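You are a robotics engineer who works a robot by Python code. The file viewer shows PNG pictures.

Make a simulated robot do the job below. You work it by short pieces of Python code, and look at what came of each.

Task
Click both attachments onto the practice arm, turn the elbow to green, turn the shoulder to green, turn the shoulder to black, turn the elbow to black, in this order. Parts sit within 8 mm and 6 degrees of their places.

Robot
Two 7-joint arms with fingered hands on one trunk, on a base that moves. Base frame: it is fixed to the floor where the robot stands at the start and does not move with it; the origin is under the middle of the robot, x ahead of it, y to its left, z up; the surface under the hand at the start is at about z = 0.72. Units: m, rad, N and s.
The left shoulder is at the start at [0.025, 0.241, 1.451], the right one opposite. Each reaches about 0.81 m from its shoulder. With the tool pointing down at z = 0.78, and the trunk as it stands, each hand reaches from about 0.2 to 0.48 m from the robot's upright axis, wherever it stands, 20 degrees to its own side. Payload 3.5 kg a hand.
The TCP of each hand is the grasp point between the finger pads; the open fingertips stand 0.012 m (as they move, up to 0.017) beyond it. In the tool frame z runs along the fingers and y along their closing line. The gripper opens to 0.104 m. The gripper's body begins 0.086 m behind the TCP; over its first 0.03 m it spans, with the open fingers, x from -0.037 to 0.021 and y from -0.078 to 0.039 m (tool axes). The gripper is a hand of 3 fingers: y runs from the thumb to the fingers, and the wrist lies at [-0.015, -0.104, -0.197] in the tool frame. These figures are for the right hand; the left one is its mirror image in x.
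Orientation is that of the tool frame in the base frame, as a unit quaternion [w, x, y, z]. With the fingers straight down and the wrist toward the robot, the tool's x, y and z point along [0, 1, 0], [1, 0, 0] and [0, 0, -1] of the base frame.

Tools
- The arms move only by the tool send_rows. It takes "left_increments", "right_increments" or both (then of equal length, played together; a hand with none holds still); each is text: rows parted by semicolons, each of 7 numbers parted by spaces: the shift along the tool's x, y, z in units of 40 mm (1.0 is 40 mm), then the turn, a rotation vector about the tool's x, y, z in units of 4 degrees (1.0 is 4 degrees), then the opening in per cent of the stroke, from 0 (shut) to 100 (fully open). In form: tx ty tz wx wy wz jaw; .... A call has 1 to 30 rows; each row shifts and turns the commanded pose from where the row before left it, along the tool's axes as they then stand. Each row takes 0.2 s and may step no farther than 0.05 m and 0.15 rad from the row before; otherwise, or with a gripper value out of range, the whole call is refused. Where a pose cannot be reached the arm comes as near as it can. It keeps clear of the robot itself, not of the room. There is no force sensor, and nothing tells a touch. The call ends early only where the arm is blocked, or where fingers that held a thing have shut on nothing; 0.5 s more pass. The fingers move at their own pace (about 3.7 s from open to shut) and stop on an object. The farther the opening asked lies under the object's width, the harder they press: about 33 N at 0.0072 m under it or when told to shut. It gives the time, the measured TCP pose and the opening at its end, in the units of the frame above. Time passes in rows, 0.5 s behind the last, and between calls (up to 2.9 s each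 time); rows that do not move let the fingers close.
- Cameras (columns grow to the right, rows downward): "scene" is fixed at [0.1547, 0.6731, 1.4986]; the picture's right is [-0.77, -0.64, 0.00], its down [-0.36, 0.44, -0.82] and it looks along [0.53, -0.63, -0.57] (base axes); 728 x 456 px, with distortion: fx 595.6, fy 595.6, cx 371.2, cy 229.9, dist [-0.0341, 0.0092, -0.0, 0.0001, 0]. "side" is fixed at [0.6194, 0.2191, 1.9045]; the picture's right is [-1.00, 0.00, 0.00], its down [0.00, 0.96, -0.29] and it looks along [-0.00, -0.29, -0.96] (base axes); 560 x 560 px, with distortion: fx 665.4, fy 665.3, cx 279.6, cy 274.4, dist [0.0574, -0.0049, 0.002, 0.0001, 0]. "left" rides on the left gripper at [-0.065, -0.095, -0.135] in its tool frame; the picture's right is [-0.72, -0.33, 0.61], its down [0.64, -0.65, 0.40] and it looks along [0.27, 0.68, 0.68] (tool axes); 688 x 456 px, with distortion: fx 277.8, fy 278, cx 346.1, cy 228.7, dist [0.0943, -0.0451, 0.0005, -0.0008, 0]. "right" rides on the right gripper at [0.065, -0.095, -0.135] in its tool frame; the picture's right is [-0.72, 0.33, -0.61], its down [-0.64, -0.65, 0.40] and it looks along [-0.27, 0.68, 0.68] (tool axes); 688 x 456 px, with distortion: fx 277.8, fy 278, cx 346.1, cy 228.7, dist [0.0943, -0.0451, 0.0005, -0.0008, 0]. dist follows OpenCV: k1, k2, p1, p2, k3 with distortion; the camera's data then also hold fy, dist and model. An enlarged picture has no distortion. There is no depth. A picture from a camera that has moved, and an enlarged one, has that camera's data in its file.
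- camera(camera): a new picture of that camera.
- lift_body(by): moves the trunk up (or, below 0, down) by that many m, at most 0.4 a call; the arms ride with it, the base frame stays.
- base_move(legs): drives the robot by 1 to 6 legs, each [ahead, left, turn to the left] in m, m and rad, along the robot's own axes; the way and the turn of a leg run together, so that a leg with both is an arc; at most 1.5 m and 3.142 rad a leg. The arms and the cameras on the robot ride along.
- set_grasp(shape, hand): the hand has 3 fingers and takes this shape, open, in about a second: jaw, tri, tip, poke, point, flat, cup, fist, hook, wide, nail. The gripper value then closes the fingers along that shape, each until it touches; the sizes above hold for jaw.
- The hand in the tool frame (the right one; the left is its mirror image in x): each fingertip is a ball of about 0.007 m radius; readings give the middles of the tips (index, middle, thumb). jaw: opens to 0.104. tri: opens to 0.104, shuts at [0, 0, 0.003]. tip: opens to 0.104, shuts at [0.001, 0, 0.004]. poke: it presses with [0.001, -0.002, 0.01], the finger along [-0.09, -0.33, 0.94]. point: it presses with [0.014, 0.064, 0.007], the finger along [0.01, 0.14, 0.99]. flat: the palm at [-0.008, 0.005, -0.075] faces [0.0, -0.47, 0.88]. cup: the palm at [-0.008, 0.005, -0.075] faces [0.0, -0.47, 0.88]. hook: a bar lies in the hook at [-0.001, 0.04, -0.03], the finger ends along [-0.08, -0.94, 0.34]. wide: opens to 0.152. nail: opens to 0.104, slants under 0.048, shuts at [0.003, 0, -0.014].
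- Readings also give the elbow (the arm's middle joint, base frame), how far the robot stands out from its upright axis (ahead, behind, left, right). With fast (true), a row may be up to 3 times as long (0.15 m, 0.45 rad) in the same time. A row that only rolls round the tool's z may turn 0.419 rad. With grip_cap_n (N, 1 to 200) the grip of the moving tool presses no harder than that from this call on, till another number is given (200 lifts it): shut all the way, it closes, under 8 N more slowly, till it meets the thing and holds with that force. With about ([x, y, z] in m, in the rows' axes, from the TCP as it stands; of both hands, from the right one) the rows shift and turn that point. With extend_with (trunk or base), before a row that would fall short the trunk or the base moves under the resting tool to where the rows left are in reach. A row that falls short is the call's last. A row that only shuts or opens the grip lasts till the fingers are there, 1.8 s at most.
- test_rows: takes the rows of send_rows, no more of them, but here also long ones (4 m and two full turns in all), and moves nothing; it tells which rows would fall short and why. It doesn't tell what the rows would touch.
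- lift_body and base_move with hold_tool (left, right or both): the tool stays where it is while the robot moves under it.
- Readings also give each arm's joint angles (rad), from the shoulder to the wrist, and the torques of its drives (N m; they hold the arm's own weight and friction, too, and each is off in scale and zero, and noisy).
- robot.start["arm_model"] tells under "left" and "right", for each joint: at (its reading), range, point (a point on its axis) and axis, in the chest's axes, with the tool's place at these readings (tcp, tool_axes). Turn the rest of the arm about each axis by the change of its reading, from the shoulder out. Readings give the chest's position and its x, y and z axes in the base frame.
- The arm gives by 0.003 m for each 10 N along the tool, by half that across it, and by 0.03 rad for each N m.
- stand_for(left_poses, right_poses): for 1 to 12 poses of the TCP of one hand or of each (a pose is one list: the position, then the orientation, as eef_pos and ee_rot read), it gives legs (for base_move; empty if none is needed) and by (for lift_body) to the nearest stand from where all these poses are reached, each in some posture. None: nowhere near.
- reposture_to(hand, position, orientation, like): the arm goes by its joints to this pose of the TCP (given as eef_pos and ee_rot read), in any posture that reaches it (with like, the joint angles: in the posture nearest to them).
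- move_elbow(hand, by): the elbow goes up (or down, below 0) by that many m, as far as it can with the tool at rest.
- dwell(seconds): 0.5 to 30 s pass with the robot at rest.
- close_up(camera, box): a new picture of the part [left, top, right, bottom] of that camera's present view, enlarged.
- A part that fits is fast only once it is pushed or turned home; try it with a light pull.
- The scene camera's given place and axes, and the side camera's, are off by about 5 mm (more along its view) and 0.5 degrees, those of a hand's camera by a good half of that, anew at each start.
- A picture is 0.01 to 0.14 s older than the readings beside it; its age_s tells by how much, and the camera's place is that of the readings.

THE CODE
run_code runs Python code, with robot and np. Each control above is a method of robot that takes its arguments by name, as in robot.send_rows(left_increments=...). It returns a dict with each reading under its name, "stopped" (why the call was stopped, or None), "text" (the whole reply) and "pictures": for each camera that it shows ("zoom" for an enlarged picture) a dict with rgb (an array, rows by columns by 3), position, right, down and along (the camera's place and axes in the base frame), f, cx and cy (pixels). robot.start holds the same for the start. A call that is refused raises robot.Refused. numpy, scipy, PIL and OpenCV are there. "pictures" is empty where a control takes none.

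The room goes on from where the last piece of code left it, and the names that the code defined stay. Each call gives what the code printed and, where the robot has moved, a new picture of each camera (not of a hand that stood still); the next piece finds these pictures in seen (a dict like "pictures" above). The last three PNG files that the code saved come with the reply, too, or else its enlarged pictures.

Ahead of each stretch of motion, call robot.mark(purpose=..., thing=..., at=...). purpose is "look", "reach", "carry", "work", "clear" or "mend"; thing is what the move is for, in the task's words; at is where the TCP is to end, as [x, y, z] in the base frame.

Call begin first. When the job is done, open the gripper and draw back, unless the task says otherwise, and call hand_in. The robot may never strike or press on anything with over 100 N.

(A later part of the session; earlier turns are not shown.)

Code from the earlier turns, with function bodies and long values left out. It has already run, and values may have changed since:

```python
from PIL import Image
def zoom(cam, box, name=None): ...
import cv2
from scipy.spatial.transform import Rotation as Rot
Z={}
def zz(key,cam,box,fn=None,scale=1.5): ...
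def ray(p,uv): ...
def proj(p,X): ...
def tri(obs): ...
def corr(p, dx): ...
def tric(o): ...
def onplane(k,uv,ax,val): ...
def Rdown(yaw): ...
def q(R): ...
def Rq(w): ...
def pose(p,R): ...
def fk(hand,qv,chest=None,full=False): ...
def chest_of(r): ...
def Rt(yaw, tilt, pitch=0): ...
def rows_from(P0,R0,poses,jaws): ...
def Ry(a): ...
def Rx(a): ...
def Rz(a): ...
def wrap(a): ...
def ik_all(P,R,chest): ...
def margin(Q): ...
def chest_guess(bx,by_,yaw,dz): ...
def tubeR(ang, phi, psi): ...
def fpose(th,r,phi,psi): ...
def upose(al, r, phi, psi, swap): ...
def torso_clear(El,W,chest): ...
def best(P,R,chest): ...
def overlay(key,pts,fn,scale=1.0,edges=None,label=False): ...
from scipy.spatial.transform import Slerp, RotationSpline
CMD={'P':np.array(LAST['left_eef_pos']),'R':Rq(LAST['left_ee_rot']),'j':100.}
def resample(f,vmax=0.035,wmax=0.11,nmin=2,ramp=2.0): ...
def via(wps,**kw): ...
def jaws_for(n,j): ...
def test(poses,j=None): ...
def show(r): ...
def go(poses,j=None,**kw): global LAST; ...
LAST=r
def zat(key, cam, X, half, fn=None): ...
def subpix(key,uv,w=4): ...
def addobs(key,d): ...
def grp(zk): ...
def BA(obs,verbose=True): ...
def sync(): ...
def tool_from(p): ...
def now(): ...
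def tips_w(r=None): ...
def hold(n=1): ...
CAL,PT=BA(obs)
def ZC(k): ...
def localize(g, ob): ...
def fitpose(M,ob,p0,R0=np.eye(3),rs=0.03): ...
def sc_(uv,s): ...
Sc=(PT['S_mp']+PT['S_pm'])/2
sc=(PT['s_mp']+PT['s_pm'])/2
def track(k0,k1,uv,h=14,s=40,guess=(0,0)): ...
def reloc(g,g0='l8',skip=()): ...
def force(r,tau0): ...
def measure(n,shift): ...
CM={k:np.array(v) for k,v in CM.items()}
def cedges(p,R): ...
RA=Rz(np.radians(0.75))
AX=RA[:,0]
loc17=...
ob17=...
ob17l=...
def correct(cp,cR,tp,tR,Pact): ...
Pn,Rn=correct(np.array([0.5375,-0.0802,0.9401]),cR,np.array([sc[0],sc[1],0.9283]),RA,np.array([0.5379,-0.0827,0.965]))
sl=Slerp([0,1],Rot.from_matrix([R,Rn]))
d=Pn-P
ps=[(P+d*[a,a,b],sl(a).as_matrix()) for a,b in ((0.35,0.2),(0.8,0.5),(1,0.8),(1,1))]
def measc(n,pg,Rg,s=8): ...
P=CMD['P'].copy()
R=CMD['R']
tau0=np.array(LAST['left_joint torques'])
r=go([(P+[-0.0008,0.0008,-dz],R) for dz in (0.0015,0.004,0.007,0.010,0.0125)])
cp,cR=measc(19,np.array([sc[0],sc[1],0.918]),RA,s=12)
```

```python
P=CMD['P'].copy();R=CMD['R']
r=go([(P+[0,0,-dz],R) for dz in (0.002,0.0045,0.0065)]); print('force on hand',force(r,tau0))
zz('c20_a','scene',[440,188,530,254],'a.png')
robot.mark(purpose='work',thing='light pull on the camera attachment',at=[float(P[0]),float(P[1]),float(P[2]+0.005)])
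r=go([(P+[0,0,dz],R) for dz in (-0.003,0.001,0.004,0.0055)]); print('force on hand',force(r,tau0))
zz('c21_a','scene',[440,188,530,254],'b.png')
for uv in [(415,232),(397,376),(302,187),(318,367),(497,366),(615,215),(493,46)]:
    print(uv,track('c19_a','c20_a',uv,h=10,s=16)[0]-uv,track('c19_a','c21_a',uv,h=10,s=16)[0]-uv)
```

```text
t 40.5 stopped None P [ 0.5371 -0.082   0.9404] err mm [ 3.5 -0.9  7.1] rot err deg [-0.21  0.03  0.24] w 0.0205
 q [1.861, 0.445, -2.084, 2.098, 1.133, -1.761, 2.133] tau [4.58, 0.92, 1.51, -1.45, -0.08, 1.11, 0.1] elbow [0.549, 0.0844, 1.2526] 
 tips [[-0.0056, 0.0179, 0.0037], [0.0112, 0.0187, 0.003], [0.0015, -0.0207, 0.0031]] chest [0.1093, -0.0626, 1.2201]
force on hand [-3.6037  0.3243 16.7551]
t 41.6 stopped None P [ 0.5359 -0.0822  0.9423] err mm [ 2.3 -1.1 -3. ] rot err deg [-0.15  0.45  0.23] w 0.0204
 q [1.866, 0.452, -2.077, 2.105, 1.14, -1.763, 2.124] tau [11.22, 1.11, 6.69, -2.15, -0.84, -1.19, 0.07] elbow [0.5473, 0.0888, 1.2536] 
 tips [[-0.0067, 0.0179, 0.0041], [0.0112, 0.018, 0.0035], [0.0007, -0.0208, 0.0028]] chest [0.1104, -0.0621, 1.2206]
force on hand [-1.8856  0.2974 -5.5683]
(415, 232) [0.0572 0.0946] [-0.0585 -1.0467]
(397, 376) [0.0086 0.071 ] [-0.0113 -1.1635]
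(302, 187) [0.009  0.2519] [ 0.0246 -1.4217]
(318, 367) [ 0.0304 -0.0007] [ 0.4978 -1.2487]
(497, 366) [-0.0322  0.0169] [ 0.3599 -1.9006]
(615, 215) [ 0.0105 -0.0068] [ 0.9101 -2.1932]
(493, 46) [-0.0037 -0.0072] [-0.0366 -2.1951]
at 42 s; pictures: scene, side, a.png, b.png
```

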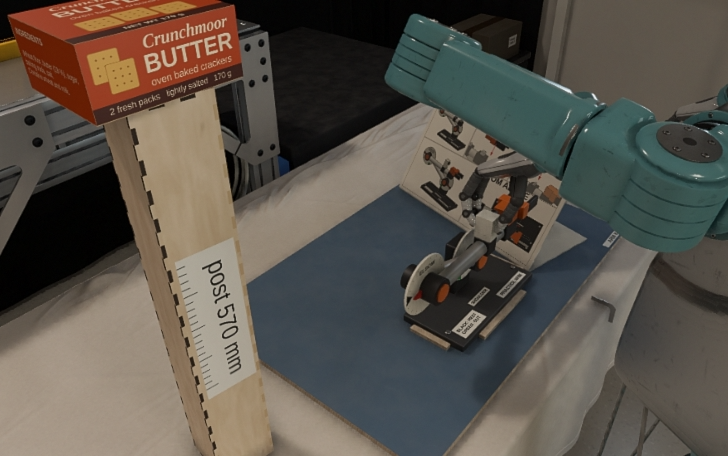

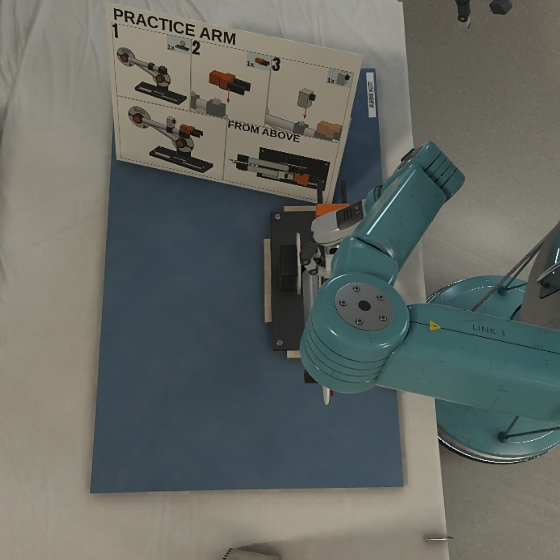

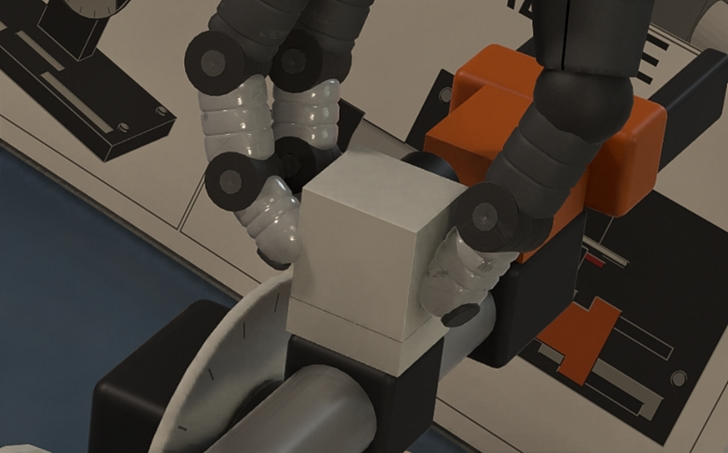

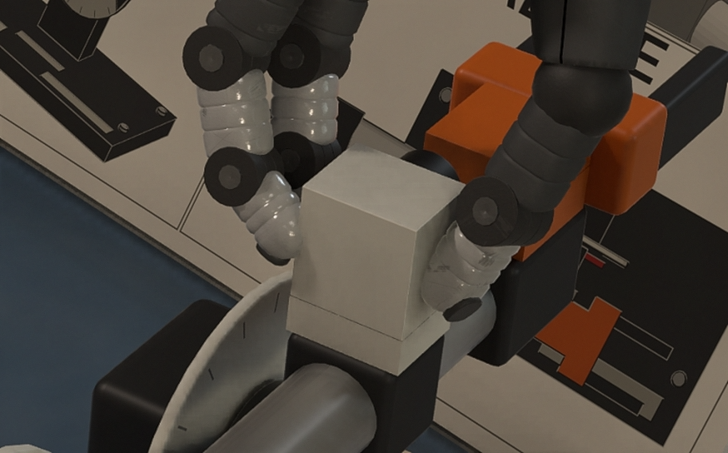

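```python
Ex=tric([('c_elb',(427,272)),('l_elb',(395,318))])[0]; Sx=tric([('c_sh',(453,286)),('l_pl',(313,146))])[0]; print(Ex,Sx,RA.T@(Ex-Sx), RA.T@(Sc-Ex), RA.T@(sc-Ex))
Ef=Ex+AX*((sc-Ex)@AX); Sf=Sx+AX*((sc-Sx)@AX)
def apose(th,al,r,phi,psi):
    P,R=fpose(th,r,phi,psi); M=RA@Rx(np.radians(al))@RA.T
    return Sf+M@(P-Sf), M@R
def chest_guess(bx,by_,yaw,dz):
    off=np.interp(-dz,[-.2,0,.1,.23,.45],[0,0,0.008,.037,.12]); pit=0.0127+off*2.77
    Rb=Rz(np.radians(yaw)); return np.array([bx,by_,0])+Rb@np.array([0.005+off,0,1.4516+dz]), Rb@Ry(pit)
path=[(0,0),(30,0),(60,0),(90,0),(120,0),(120,25),(120,50),(120,75),(120,100)]
res=[]
for bx,by_ in [(0.0735,-0.041),(0,-0.041),(0,-0.12),(-0.05,-0.041),(-0.05,-0.12),(-0.1,-0.041),(-0.1,-0.12),(-0.1,-0.2),(-0.15,-0.12)]:
  for dz in (-0.23,-0.15,-0.08,0):
    ch=chest_guess(bx,by_,-30.4,dz); o=[]
    for phi in (15,30,45,60,75,90):
        m=[best(*apose(t,a,0.11,phi,0),ch)[0] for t,a in path]; o.append('%5.2f(%d)'%(min(m),np.argmin(m)))
    print(bx,by_,dz,*o)
for phi in (30,45,60,75,90):
    print(phi,robot.stand_for(left_poses=[pose(*apose(t,a,0.11,phi,0)) for t,a in path])['text'].replace('\n',' '))
```

```text
[0.5176 0.0706 0.9007] [ 0.5539 -0.1164  0.8325] [-0.0338  0.1875  0.0682] [ 0.0166 -0.2152  0.026 ] [ 0.0165 -0.1502  0.023 ]
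0.0735 -0.041 -0.23 -0.28(6) -0.27(6) -0.21(5) -0.16(5) -0.04(5) -0.02(4)
0.0735 -0.041 -0.15 -0.08(6) -0.05(6)  0.07(6)  0.04(5) -0.02(3) -1.00(8)
0.0735 -0.041 -0.08  0.14(6)  0.18(6)  0.13(2)  0.06(8) -1.00(8) -1.00(0)
0.0735 -0.041 0 -1.00(4)  0.30(8)  0.06(8) -1.00(8) -1.00(0) -1.00(0)
0 -0.041 -0.23 -0.04(6) -0.08(6) -0.06(5) -0.03(5)  0.08(5) -0.00(8)
0 -0.041 -0.15  0.14(6)  0.12(6)  0.20(6)  0.21(3) -1.00(8) -1.00(8)
0 -0.041 -0.08  0.34(6)  0.34(6)  0.21(2) -1.00(8) -1.00(8) -1.00(0)
0 -0.041 0 -1.00(4)  0.12(4) -1.00(8) -1.00(0) -1.00(0) -1.00(0)
0 -0.12 -0.23 -0.08(6) -0.18(6) -0.17(6) -0.11(5) -0.06(5)  0.05(4)
0 -0.12 -0.15  0.10(6)  0.03(6)  0.06(6)  0.17(5)  0.15(2)  0.02(3)
0 -0.12 -0.08  0.24(4)  0.25(6)  0.26(2)  0.10(2) -0.01(2) -1.00(0)
0 -0.12 0 -1.00(4) -0.02(4)  0.29(1) -0.03(8) -1.00(0) -1.00(0)
-0.05 -0.041 -0.23  0.14(6)  0.08(6)  0.07(5)  0.09(5)  0.20(5) -1.00(8)
-0.05 -0.041 -0.15  0.31(6)  0.26(6)  0.33(6)  0.23(8) -1.00(8) -1.00(8)
-0.05 -0.041 -0.08  0.22(4)  0.43(8)  0.18(8) -1.00(8) -1.00(0) -1.00(0)
-0.05 -0.041 0 -1.00(4) -1.00(4) -1.00(8) -1.00(0) -1.00(0) -1.00(0)
-0.05 -0.12 -0.23  0.11(6) -0.01(6) -0.02(6)  0.02(5)  0.07(5)  0.18(4)
-0.05 -0.12 -0.15  0.27(6)  0.18(6)  0.19(6)  0.29(5)  0.15(2) -1.00(8)
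-0.05 -0.12 -0.08  0.02(4)  0.39(6)  0.34(2)  0.18(2) -1.00(8) -1.00(0)
-0.05 -0.12 0 -1.00(4) -1.00(4)  0.21(4) -1.00(0) -1.00(0) -1.00(0)
-0.1 -0.041 -0.23  0.33(6)  0.25(6)  0.23(5)  0.24(5)  0.10(8) -1.00(8)
-0.1 -0.041 -0.15  0.49(6)  0.43(6)  0.36(8)  0.03(8) -1.00(8) -1.00(0)
-0.1 -0.041 -0.08 -1.00(4)  0.19(8) -1.00(8) -1.00(8) -1.00(0) -1.00(0)
-0.1 -0.041 0 -1.00(4) -1.00(4) -1.00(0) -1.00(0) -1.00(0) -1.00(0)
-0.1 -0.12 -0.23  0.30(6)  0.18(6)  0.15(6)  0.18(5)  0.23(5)  0.24(8)
-0.1 -0.12 -0.15  0.33(4)  0.36(6)  0.35(6)  0.38(2)  0.14(2) -1.00(0)
-0.1 -0.12 -0.08 -1.00(4)  0.25(4)  0.41(2)  0.15(8) -1.00(0) -1.00(0)
-0.1 -0.12 0 -1.00(3) -1.00(4) -0.01(4) -1.00(0) -1.00(0) -1.00(0)
-0.1 -0.2 -0.23  0.32(7)  0.19(6)  0.10(6)  0.12(6)  0.19(5)  0.25(2)
-0.1 -0.2 -0.15  0.00(4)  0.36(6)  0.30(6)  0.32(2)  0.13(2)  0.04(0)
-0.1 -0.2 -0.08 -1.00(4) -0.02(4)  0.48(4)  0.21(1) -1.00(0) -1.00(0)
-0.1 -0.2 0 -1.00(3) -1.00(4) -1.00(4) -1.00(0) -1.00(0) -1.00(0)
-0.15 -0.12 -0.23  0.51(6)  0.37(6)  0.33(6)  0.35(5)  0.40(5) -0.02(8)
-0.15 -0.12 -0.15  0.03(4)  0.54(4)  0.53(6)  0.36(8) -1.00(8) -1.00(0)
-0.15 -0.12 -0.08 -1.00(4) -1.00(4)  0.25(8) -1.00(8) -1.00(0) -1.00(0)
-0.15 -0.12 0 -1.00(3) -1.00(3) -1.00(0) -1.00(0) -1.00(0) -1.00(0)
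30 legs: [] by: 0.1
45 legs: [[-0.075, -0.075, 0.0]] by: 0.0
60 legs: [[-0.075, -0.075, 0.0]] by: 0.0
75 legs: [[0.0, -0.225, 0.0]] by: 0.0
90 legs: [[0.0, -0.225, 0.0]] by: 0.0
at 42 s; pictures: scene, side
```

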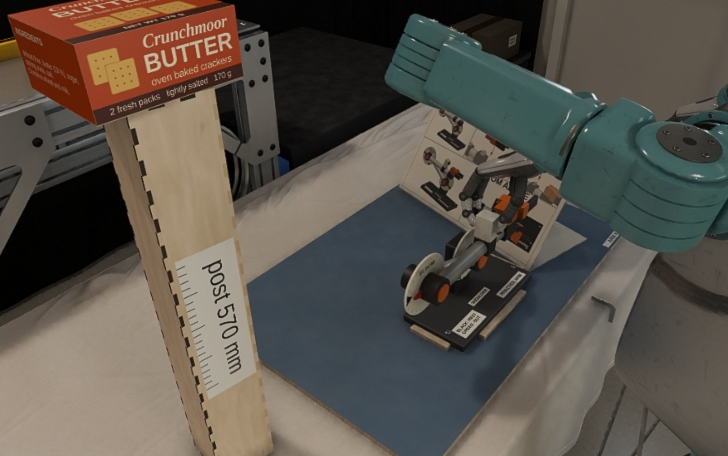

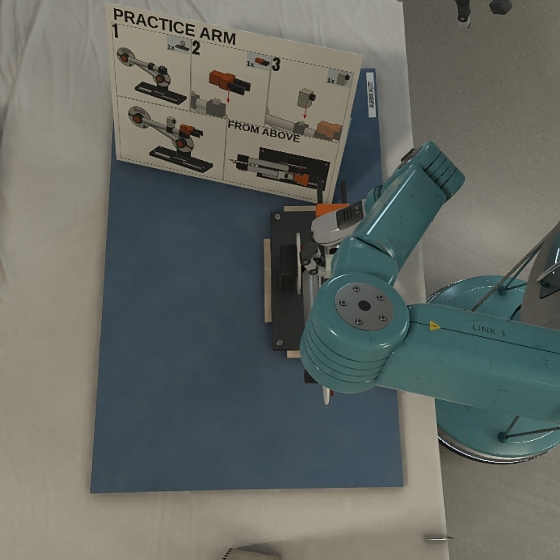

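```python
res=[]
for bx in (-0.09,-0.12,-0.15,-0.18):
  for by_ in (-0.1,-0.14,-0.18,-0.22):
    for yaw in (-30.4,-20):
      ch=chest_guess(bx,by_,yaw,-0.23); o=[]
      for phi in (50,60,70,80):
        m=[best(*apose(t,a,0.11,phi,0),ch)[0] for t,a in path+[(120,104)]]; o.append('%5.2f(%d)'%(min(m),np.argmin(m)))
      print(bx,by_,yaw,*o)
for sh in ([-0.2,0,0],[-0.35,-0.1,0],[-0.6,-0.2,0]):
    print(sh,robot.stand_for(left_poses=[pose(apose(t,a,0.11,60,0)[0]+sh,apose(t,a,0.11,60,0)[1]) for t,a in path])['text'].replace('\n',' '))
zz('r21','right',[0,0,688,456],'a.png')
print(onplane('r21',(450,365),2,0.1),onplane('r21',(405,435),2,0.0))
```

```text
-0.09 -0.1 -30.4  0.16(6)  0.16(5)  0.19(5)  0.26(5)
-0.09 -0.1 -20  0.29(5)  0.27(9)  0.17(9) -1.00(9)
-0.09 -0.14 -30.4  0.10(6)  0.14(5)  0.16(5)  0.21(5)
-0.09 -0.14 -20  0.26(6)  0.27(5)  0.29(5)  0.24(9)
-0.09 -0.18 -30.4  0.07(6)  0.10(6)  0.15(5)  0.18(5)
-0.09 -0.18 -20  0.21(6)  0.26(6)  0.27(5)  0.32(5)
-0.09 -0.22 -30.4  0.06(6)  0.07(6)  0.13(6)  0.17(5)
-0.09 -0.22 -20  0.19(6)  0.21(6)  0.26(5)  0.29(5)
-0.12 -0.1 -30.4  0.26(6)  0.25(5)  0.29(5)  0.18(9)
-0.12 -0.1 -20  0.33(9)  0.24(9)  0.06(9) -1.00(8)
-0.12 -0.14 -30.4  0.21(6)  0.25(5)  0.26(5)  0.31(5)
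-0.12 -0.14 -20  0.37(6)  0.37(5)  0.33(9)  0.08(9)
-0.12 -0.18 -30.4  0.18(6)  0.21(6)  0.25(5)  0.28(5)
-0.12 -0.18 -20  0.33(6)  0.37(6)  0.38(5)  0.36(9)
-0.12 -0.22 -30.4  0.17(6)  0.18(6)  0.23(6)  0.27(5)
-0.12 -0.22 -20  0.30(6)  0.32(6)  0.37(5)  0.37(2)
-0.15 -0.1 -30.4  0.37(6)  0.36(5)  0.30(9)  0.02(9)
-0.15 -0.1 -20  0.29(9)  0.13(9) -1.00(9) -1.00(8)
-0.15 -0.14 -30.4  0.32(6)  0.35(5)  0.36(5)  0.31(9)
-0.15 -0.14 -20  0.46(9)  0.39(9)  0.19(9) -1.00(9)
-0.15 -0.18 -30.4  0.29(6)  0.32(6)  0.35(5)  0.38(2)
-0.15 -0.18 -20  0.44(6)  0.48(6)  0.46(9)  0.18(9)
-0.15 -0.22 -30.4  0.28(6)  0.29(6)  0.34(6)  0.36(2)
-0.15 -0.22 -20  0.42(6)  0.44(6)  0.49(5)  0.34(2)
-0.18 -0.1 -30.4  0.48(6)  0.37(9)  0.14(9) -1.00(9)
-0.18 -0.1 -20  0.11(9) -1.00(9) -1.00(8) -1.00(8)
-0.18 -0.14 -30.4  0.44(6)  0.46(5)  0.42(9)  0.14(9)
-0.18 -0.14 -20  0.39(9)  0.23(9)  0.01(9) -1.00(8)
-0.18 -0.18 -30.4  0.41(6)  0.43(6)  0.47(5)  0.36(2)
-0.18 -0.18 -20  0.57(6)  0.50(9)  0.28(9) -0.00(9)
-0.18 -0.22 -30.4  0.40(6)  0.41(6)  0.46(6)  0.33(2)
-0.18 -0.22 -20  0.55(6)  0.56(6)  0.53(9)  0.24(9)
[-0.2, 0, 0] legs: [[-0.15, -0.225, 0.0]] by: 0.1
[-0.35, -0.1, 0] legs: [[-0.225, -0.375, 0.0]] by: 0.1
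[-0.6, -0.2, 0] legs: [[-0.375, -0.525, 0.0]] by: 0.1
[ 0.2624 -1.9324  0.1   ] [-0.0047 -1.5924  0.    ]
at 42 s; pictures: scene, side, a.png
```

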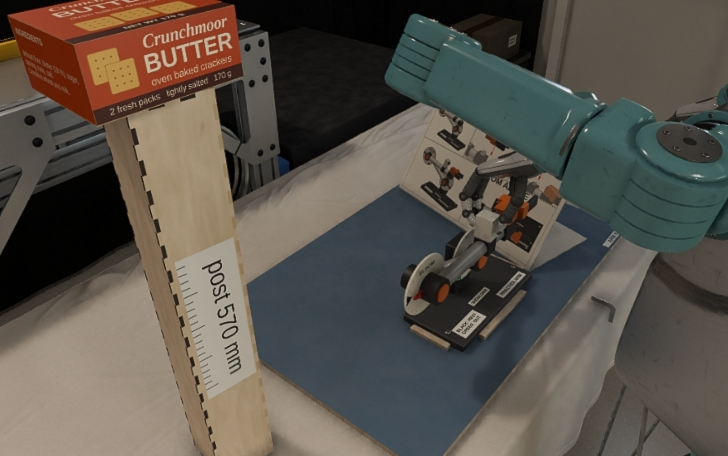

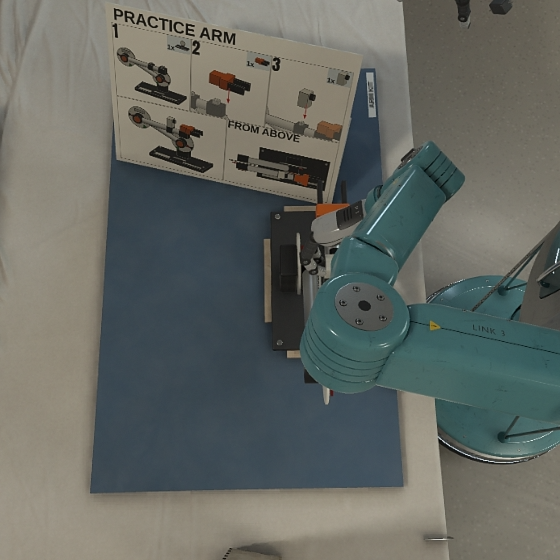

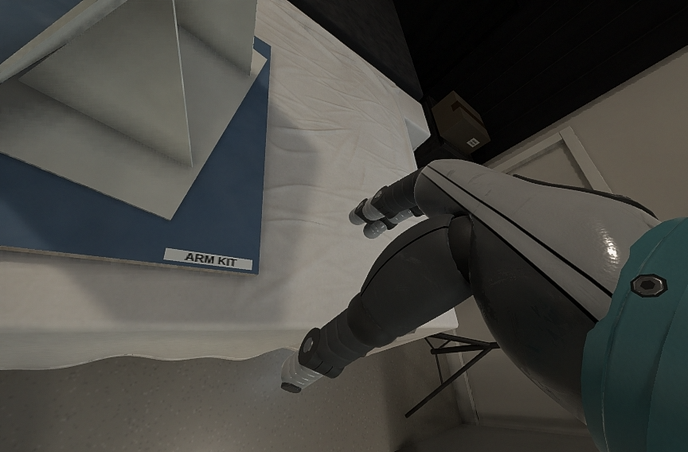

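```python
P=CMD['P'].copy();R=CMD['R'].copy()
up=np.array([0.522,-0.075,0.995])
robot.mark(purpose='clear',thing='camera attachment',at=list(map(float,up)))
r=go([(P+[0,0,-0.004],R),(P+[0,0,-0.004],R)],[0,52])
if r['left_grip_width']>0.045:
    ps=via([(P+[0,-0.001,0.028],R),(up,Rt(-2,12))])
    t=test(ps); print(t)
    if 'every row' in t:
        r=go(ps)
        robot.mark(purpose='reach',thing='forearm of the practice arm, to turn the elbow',at=list(map(float,apose(0,0,0.11,62,0)[0])))
        r=robot.base_move(legs=[[-0.13,-0.219,0.147]],hold_tool='left'); LAST=r; print(r['text'])
```

```text
t 43.2 stopped None P [ 0.5369 -0.0827  0.9415] err mm [ 3.3 -1.6  0.2] rot err deg [-0.05  0.35  0.3 ] w 0.0532
 q [1.861, 0.449, -2.077, 2.1, 1.136, -1.765, 2.126] tau [8.79, 0.91, 4.76, -0.95, -0.39, -0.57, 0.05] elbow [0.5471, 0.088, 1.2538] 
 tips [[-0.0052, 0.0347, 0.0044], [0.011, 0.0345, 0.0037], [-0.0002, -0.0349, 0.0041]] chest [0.1101, -0.0621, 1.2207]
every row is in reach
left fingertips at the last pose, as now bent (base frame): [[0.558, -0.082, 0.99], [0.559, -0.065, 0.995], [0.489, -0.074, 0.992]]
t 44.4 stopped None P [ 0.5238 -0.0765  0.9976] err mm [ 1.8 -1.5  2.6] rot err deg [-0.07 -0.06  0.28] w 0.0533
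 q [1.986, 0.597, -1.99, 2.302, 1.162, -1.747, 2.121] tau [7.92, -0.84, 5.03, -1.89, -0.36, -0.55, 0.0] elbow [0.5473, 0.1331, 1.2918] 
 tips [[-0.0052, 0.0347, 0.0044], [0.011, 0.0345, 0.0037], [-0.0002, -0.0349, 0.0041]] chest [0.111, -0.0612, 1.2222]
time_s: 49.9
left_eef_pos: [0.5261, -0.0674, 0.9963]
left_ee_rot: [-0.074, 0.713, 0.694, 0.073]
left_grip_width: 0.0533
left_shape: jaw
left_fingertips: [[-0.0052, 0.0347, 0.0044], [0.011, 0.0345, 0.0037], [-0.0002, -0.0349, 0.0041]]
left_joint angles: [1.988, 0.85, -2.08, 1.693, 1.035, -1.227, 1.281]
left_joint torques: [9.36, -1.69, 5.89, -2.08, -0.57, -0.03, 0.11]
left_elbow: [0.2857, 0.1409, 1.2682]
right_eef_pos: [0.2199, -0.619, 0.9431]
right_ee_rot: [0.0, 0.828, 0.56, 0.0]
right_grip_width: 0.1036
right_shape: jaw
right_fingertips: [[0.0058, 0.0577, 0.0032], [-0.0114, 0.0588, 0.0039], [-0.0006, -0.0591, 0.0021]]
right_joint angles: [0.508, 0.681, -0.293, 2.091, 0.536, -1.585, 0.532]
right_joint torques: [9.04, 4.88, 4.12, 3.19, -0.22, 0.46, -0.04]
right_elbow: [-0.1275, -0.6354, 1.0079]
trunk travel left (down, up): [-0.315, 0.439]
robot x, y, heading: [-0.1365, -0.177, -0.378]
stands out: [0.639, 0.24, 0.526, 0.499]
chest position: [-0.0959, -0.1911, 1.2214]
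chest axes: [[0.9221, -0.3693, -0.1153], [0.3718, 0.9283, 0.0], [0.107, -0.0429, 0.9933]]
at 50 s; pictures: scene, right, left, side
```

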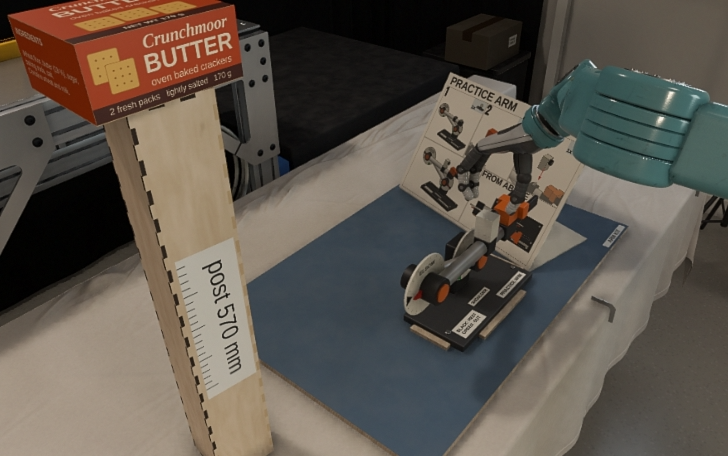

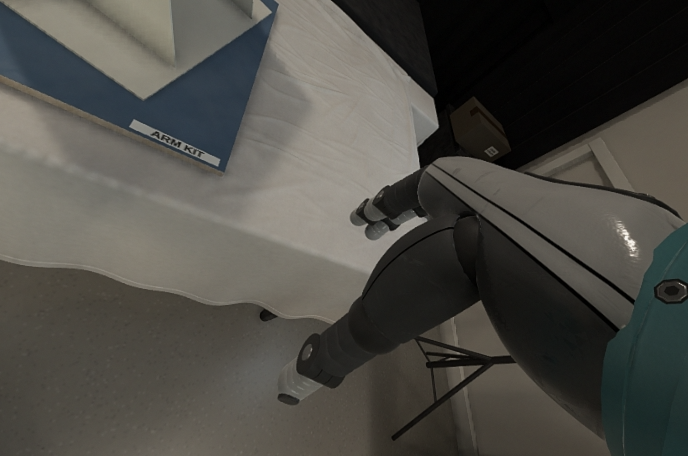

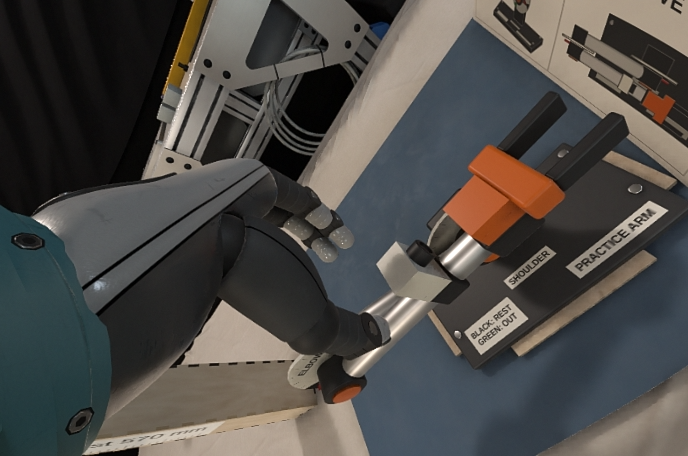

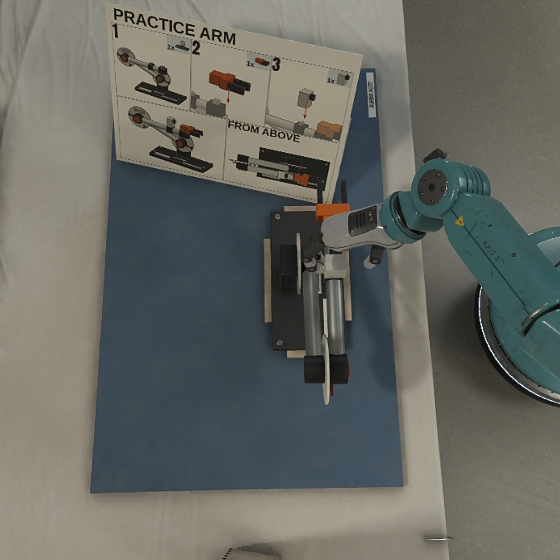

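```python
sync(); print(now()[0]); CMD['P']=(now()[0]+CMD['P'])/2
zat('l22_b','left',[0.53,-0.12,0.748],0.10); overlay('l22_b',{k:PT[k] for k in PT if k[:2] in('LB','LP','LS','sc')},'a.png',scale=1.5)
for phi in (55,62,70):
    Pg,Rg=apose(0,0,0.105,phi,0)
    pre=[(np.array([0.50,-0.045,0.96]),tubeR(0,30,5)),(Pg-0.04*Rg[:,2],Rg),(Pg,Rg)]
    fw=[apose(t,0,0.105,phi,0) for t in (20,40,60,80,100,122)]+[apose(120,a,0.105,phi,0) for a in (15,30,45,60,75,90,103)]
    print(phi,test(pre+fw+fw[-2::-1]+[(Pg,Rg)]))
zz('s22','side',[280,170,390,415],'b.png')
```

```text
[ 0.5254 -0.0683  0.9967]
55 every row is in reach
left fingertips at the last pose, as now bent (base frame): [[0.559, -0.04, 0.927], [0.558, -0.023, 0.927], [0.519, -0.035, 0.871]]
62 every row is in reach
left fingertips at the last pose, as now bent (base frame): [[0.556, -0.04, 0.929], [0.555, -0.023, 0.93], [0.523, -0.035, 0.869]]
70 every row is in reach
left fingertips at the last pose, as now bent (base frame): [[0.552, -0.04, 0.932], [0.551, -0.023, 0.932], [0.527, -0.035, 0.867]]
at 50 s; pictures: scene, side, a.png, b.png
```

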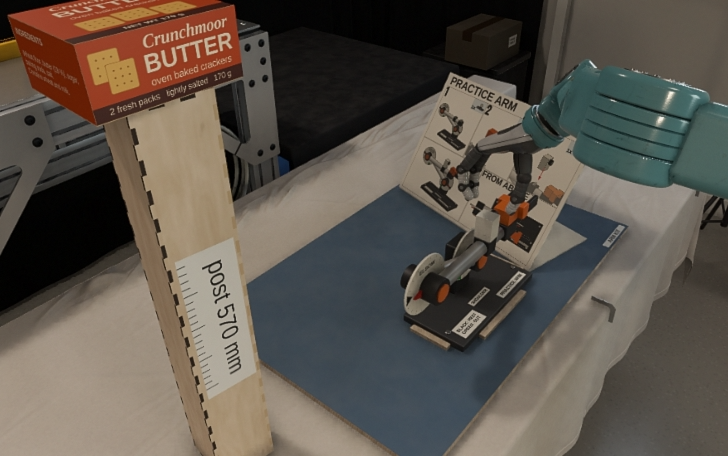

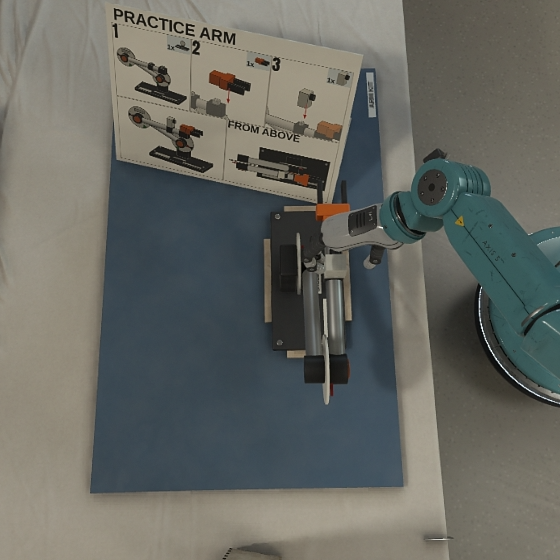

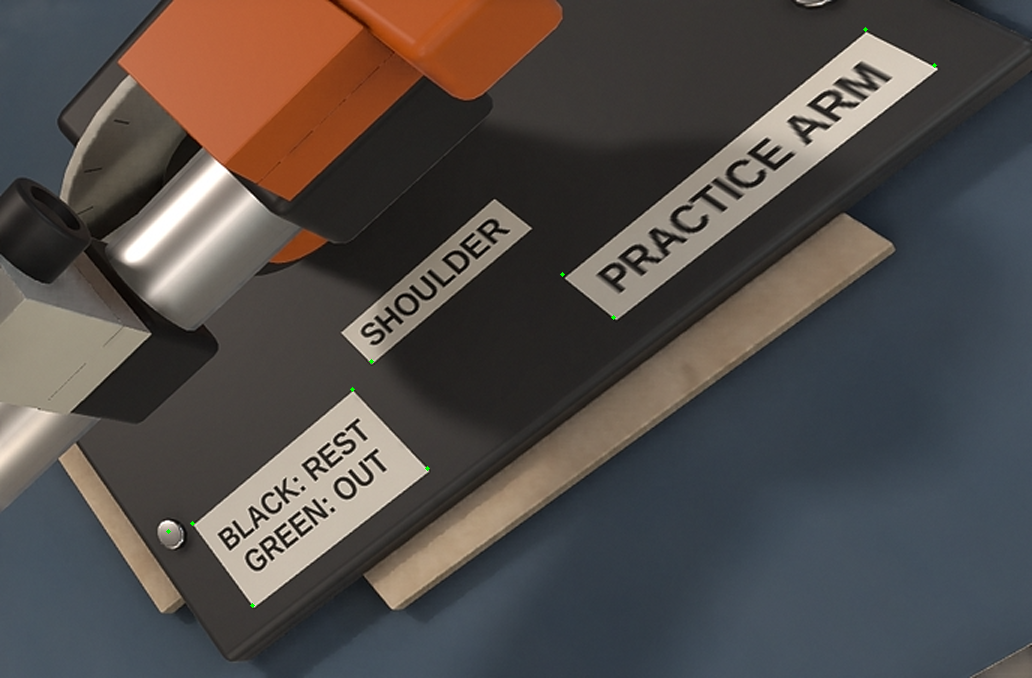

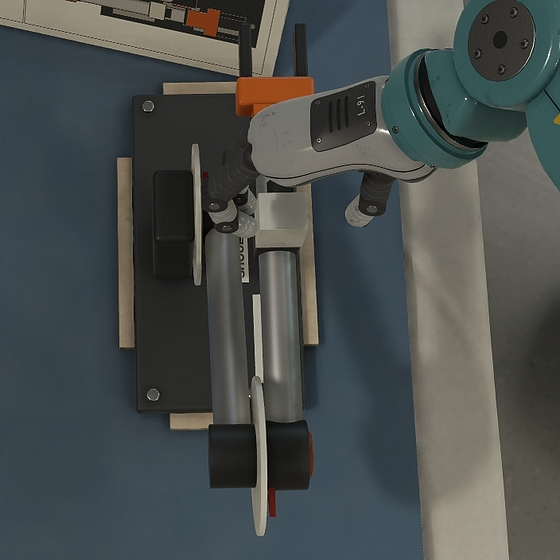

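```python
PHI=68; RR=0.103
Pg,Rg=apose(0,0,RR,PHI,0); Pg=Pg+Rg@[0,0.001,-0.001]
ps=via([([0.508,-0.042,0.977],tubeR(0,25,5)),(Pg-0.048*Rg[:,2]+[0,0,0.012],tubeR(0,58,0)),(Pg-0.028*Rg[:,2],Rg),(Pg-0.004*Rg[:,2],Rg)],vmax=0.022,wmax=0.13)
t=test(ps); print(len(ps),t)
if 'every row' in t:
    r=go(ps,52); print(now()[0],Pg)
    zz('l23','left',[0,0,688,456]); overlay('l23',{k:PT[k] for k in PT if k[:2] in('LB','LP','LS','sc')},'a.png',scale=1.5,edges=[(Ef,Ef+RA@[0,-0.2,0])])
    zat('c23','scene',Pg,0.06); overlay('c23',tips_w(),'b.png',scale=1.3,edges=[(Ef,Ef+RA@[0,-0.2,0])])
    zat('s23','side',Pg,0.08); overlay('s23',tips_w(),'c.png',scale=1.3,edges=[(Ef,Ef+RA@[0,-0.2,0])])
```

```text
13 every row is in reach
left fingertips at the last pose, as now bent (base frame): [[0.549, -0.039, 0.934], [0.547, -0.022, 0.934], [0.522, -0.033, 0.87]]
t 52.8 stopped None P [ 0.5328 -0.0322  0.9044] err mm [ 1.6 -0.   0.9] rot err deg [-0.07  0.01  0.08] w 0.0533
 q [1.152, 0.845, -2.047, 1.56, -0.791, -1.672, 2.405] tau [7.86, 5.04, 4.32, 0.2, -0.5, -0.62, 0.03] elbow [0.2581, 0.1495, 1.0961] 
 tips [[-0.0052, 0.0347, 0.0044], [0.011, 0.0345, 0.0037], [-0.0002, -0.0349, 0.0041]] chest [-0.0956, -0.1912, 1.2212]
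[ 0.5315 -0.0336  0.9027] [ 0.5349 -0.0321  0.902 ]
at 53 s; pictures: scene, left, side, a.png, b.png, c.png
```

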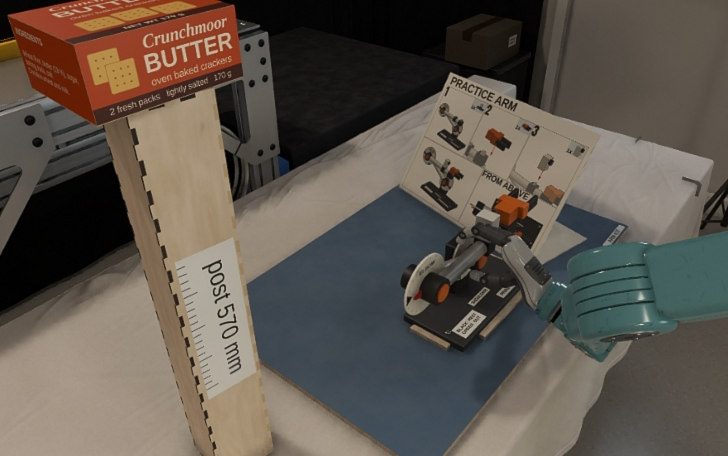

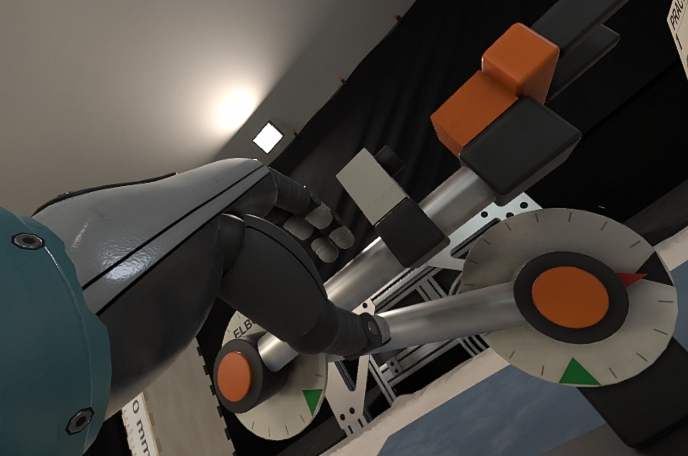

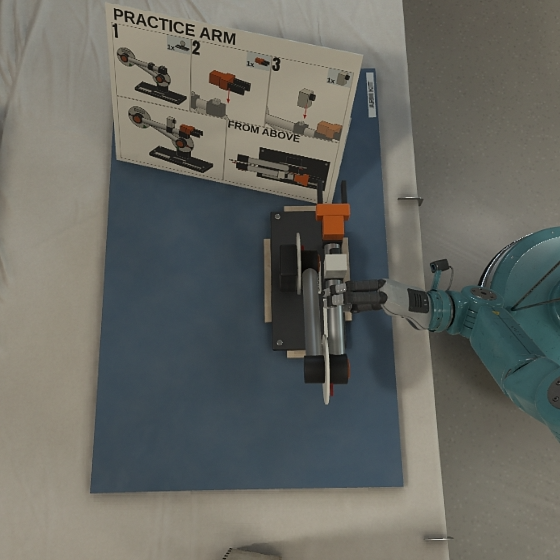

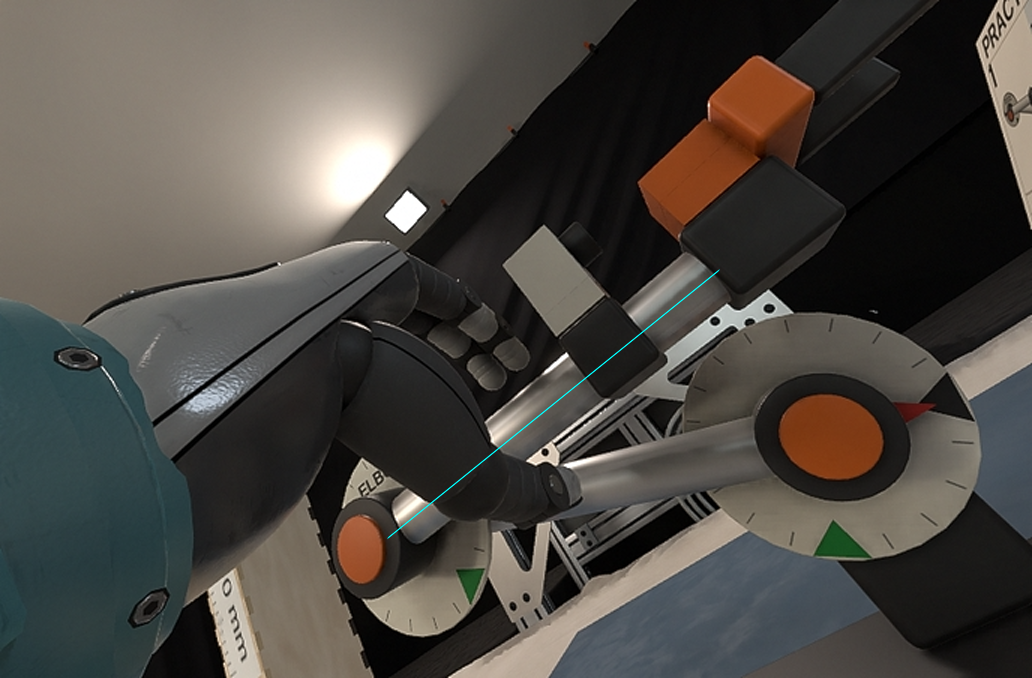

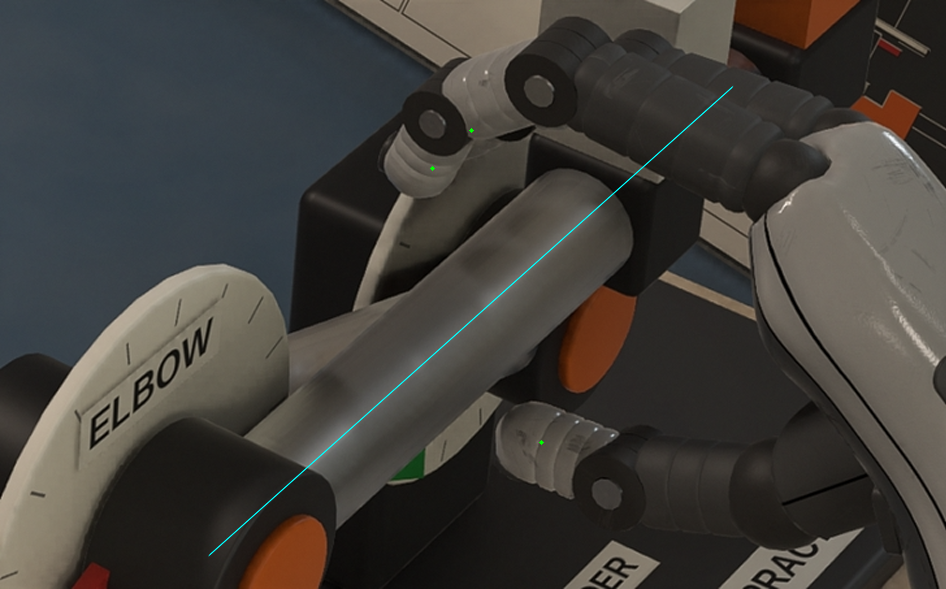

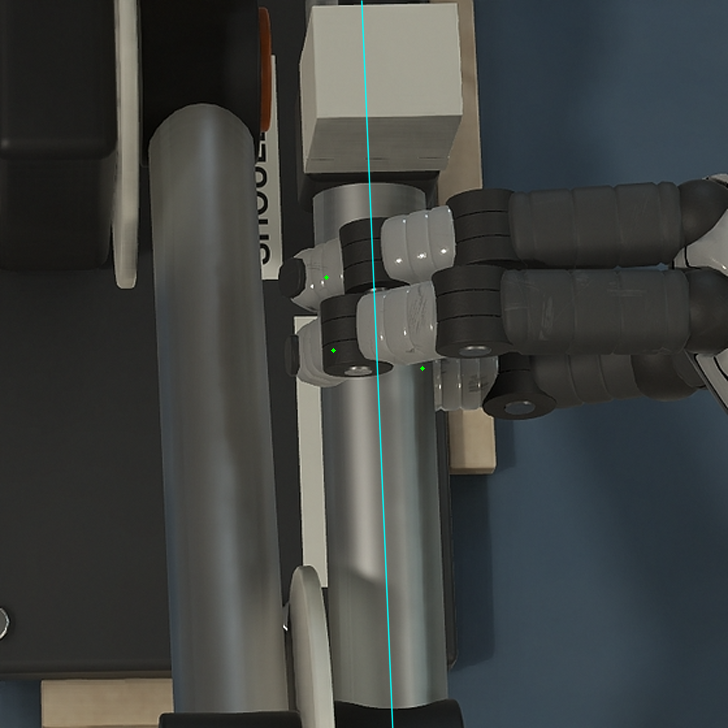

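```python
zz('l23_sh','left',[430,195,688,400],'a.png'); zz('l23_el','left',[170,295,380,450],'b.png')
def rect(key,C,half,fn,n=900,marks=()):
    # picture of the plane through C, normal to the joint axis, as seen from the robot
    p=ZC(key); a=np.linspace(-half,half,n); U,V=np.meshgrid(a,a)
    X=C+(-U.ravel())[:,None]*RA[:,1]+(-V.ravel())[:,None]*RA[:,2]
    uv=proj(p,X).astype(np.float32).reshape(n,n,2)
    im=cv2.remap(np.ascontiguousarray(Z[key]['rgb']),uv[...,0],uv[...,1],cv2.INTER_CUBIC)
    for m in marks:
        d=np.array([np.cos(np.radians(m)),-np.sin(np.radians(m))]); c=np.array([n-1,n-1])/2
        cv2.line(im,tuple((c+d*n*0.1).astype(int)),tuple((c+d*n*0.5).astype(int)),(0,255,255),1,cv2.LINE_AA)
    Image.fromarray(im).save(fn); return im
print(tric([('c_elb',(251,293)),('l_elb',(215,331))]), RA.T@(tric([('c_elb',(251,293)),('l_elb',(215,331))])[0]-Ex))
dx=(tric([('c_elb',(251,293)),('l_elb',(215,331))])[0]-Ex)@AX
a=rect('l23_sh',Sx+AX*dx,0.07,'c.png',600,marks=(-20,-120)); b=rect('l23_el',Ex+AX*dx,0.07,'c.png',600,marks=(180,300))
Image.fromarray(np.hstack([b,a])).save('c.png')
```

```text
(array([0.5492, 0.1071, 0.9002]), array([0.0003, 0.0003])) [ 0.0321  0.036  -0.0005]
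at 53 s; pictures: a.png, b.png, c.png
```

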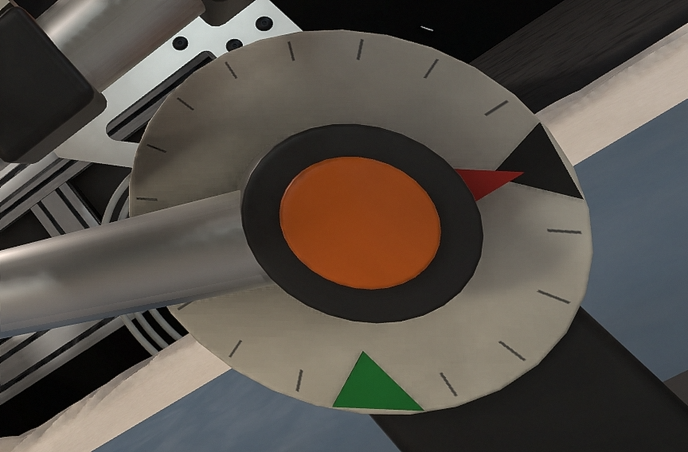

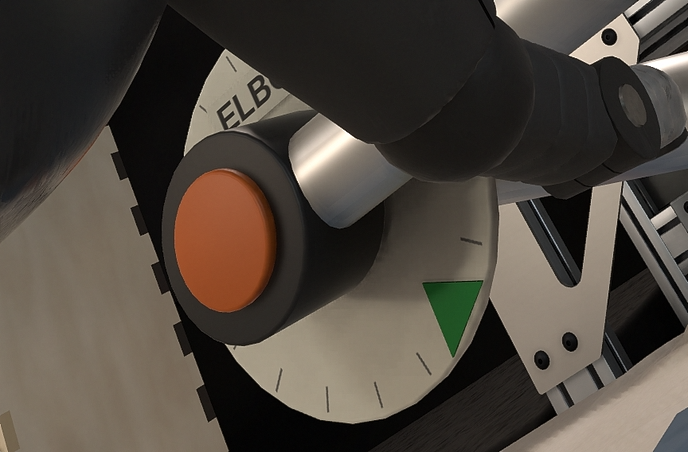

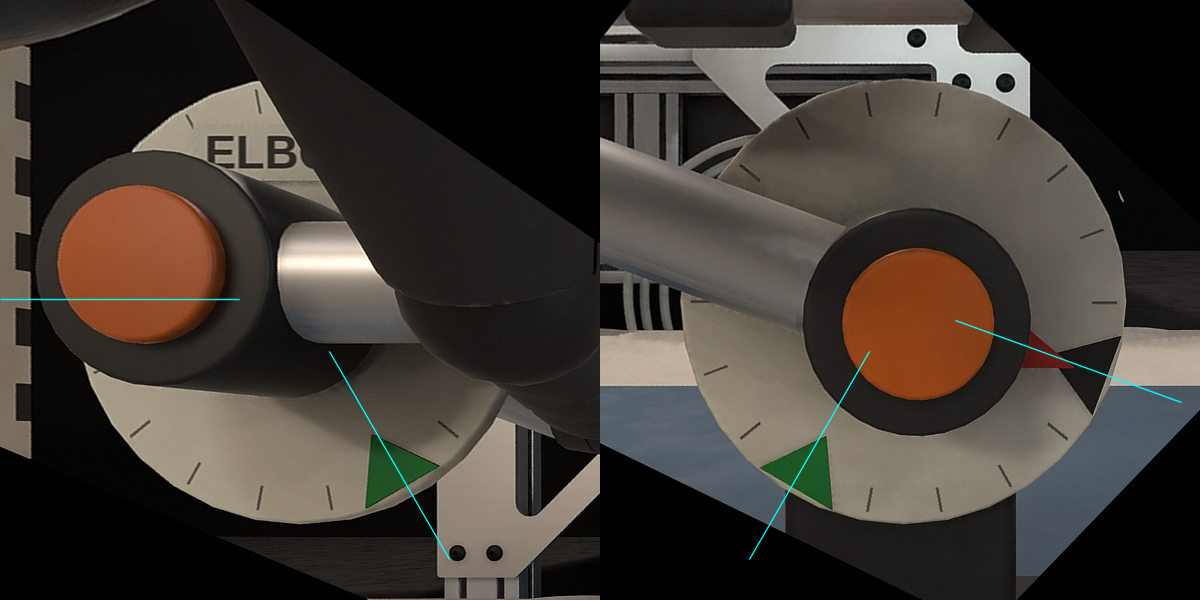

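```python
P=CMD['P']+CMD['R']@[0,-0.0005,0.001]
r=go([(P,CMD['R']),(P,CMD['R'])],[52,0]); print(now()[0])
tau0=np.array(r['left_joint torques'])
PG0=CMD['P'].copy(); RG0=CMD['R'].copy()
def T_of(th,al):
    M1=RA@Rx(-np.radians(th))@RA.T; M2=RA@Rx(np.radians(al))@RA.T
    return M2@M1, Sf+M2@(Ef-M1@Ef-Sf)
def hp(th,al):
    M,t=T_of(th,al); return M@PG0+t, M@RG0
zat('c24','scene',Pg,0.05,'a.png'); zz('l24','left',[270,130,480,370],'b.png')
if 0.008<r['left_grip_width']<0.03:
    robot.mark(purpose='work',thing='turn the elbow to green',at=list(map(float,hp(120,0)[0])))
    r=go([hp(t,0) for t in (1.5,4,8,13,18,23,27,30)]); print(now()[0])
    zat('c25','scene',CMD['P'],0.05,'c.png'); zz('l25','left',[270,130,480,370],'d.png')
    Image.fromarray(np.hstack([Z['l24']['rgb'],Z['l25']['rgb']])).save('a.png');Image.fromarray(np.hstack([Z['c24']['rgb'],Z['c25']['rgb']])).save('b.png')
    zz('l25_all','left',[170,100,688,456])
    Image.fromarray(np.hstack([rect('l25_all',Ex+AX*dx,0.07,'c.png',500,marks=(180,210,300)),rect('l25_all',Sx+AX*dx,0.07,'c.png',500,marks=(-20,-120))])).save('c.png')
```

```text
t 55.4 stopped None P [ 0.5338 -0.0322  0.9029] err mm [ 1.8 -0.   0.2] rot err deg [-0.07  0.01  0.08] w 0.0159
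 q [1.148, 0.843, -2.047, 1.552, -0.789, -1.669, 2.409] tau [7.45, 5.32, 3.94, 0.63, -0.69, -0.78, 0.09] elbow [0.2586, 0.1492, 1.0944] 
 tips [[-0.0058, 0.0136, 0.0038], [0.0114, 0.0141, 0.0041], [0.0002, -0.0183, 0.0032]] chest [-0.0956, -0.1913, 1.2212]
[ 0.5326 -0.032   0.9004]
t 57.3 stopped None P [ 0.5334 -0.0185  0.9528] err mm [ 1.6 -1.1 -1.1] rot err deg [-0.16  0.33 -0.1 ] w 0.0139
 q [1.145, 0.97, -1.897, 1.73, -0.73, -1.674, 2.779] tau [9.95, 7.64, 7.53, 0.71, -1.9, -2.2, 0.38] elbow [0.2487, 0.1793, 1.1123] 
 tips [[-0.0071, 0.0112, 0.0042], [0.0112, 0.0131, 0.0029], [-0.0002, -0.0201, 0.0032]] chest [-0.0952, -0.1908, 1.2223]
[ 0.5333 -0.0182  0.9517]
at 57 s; pictures: scene, left, side, a.png, b.png, c.png
```

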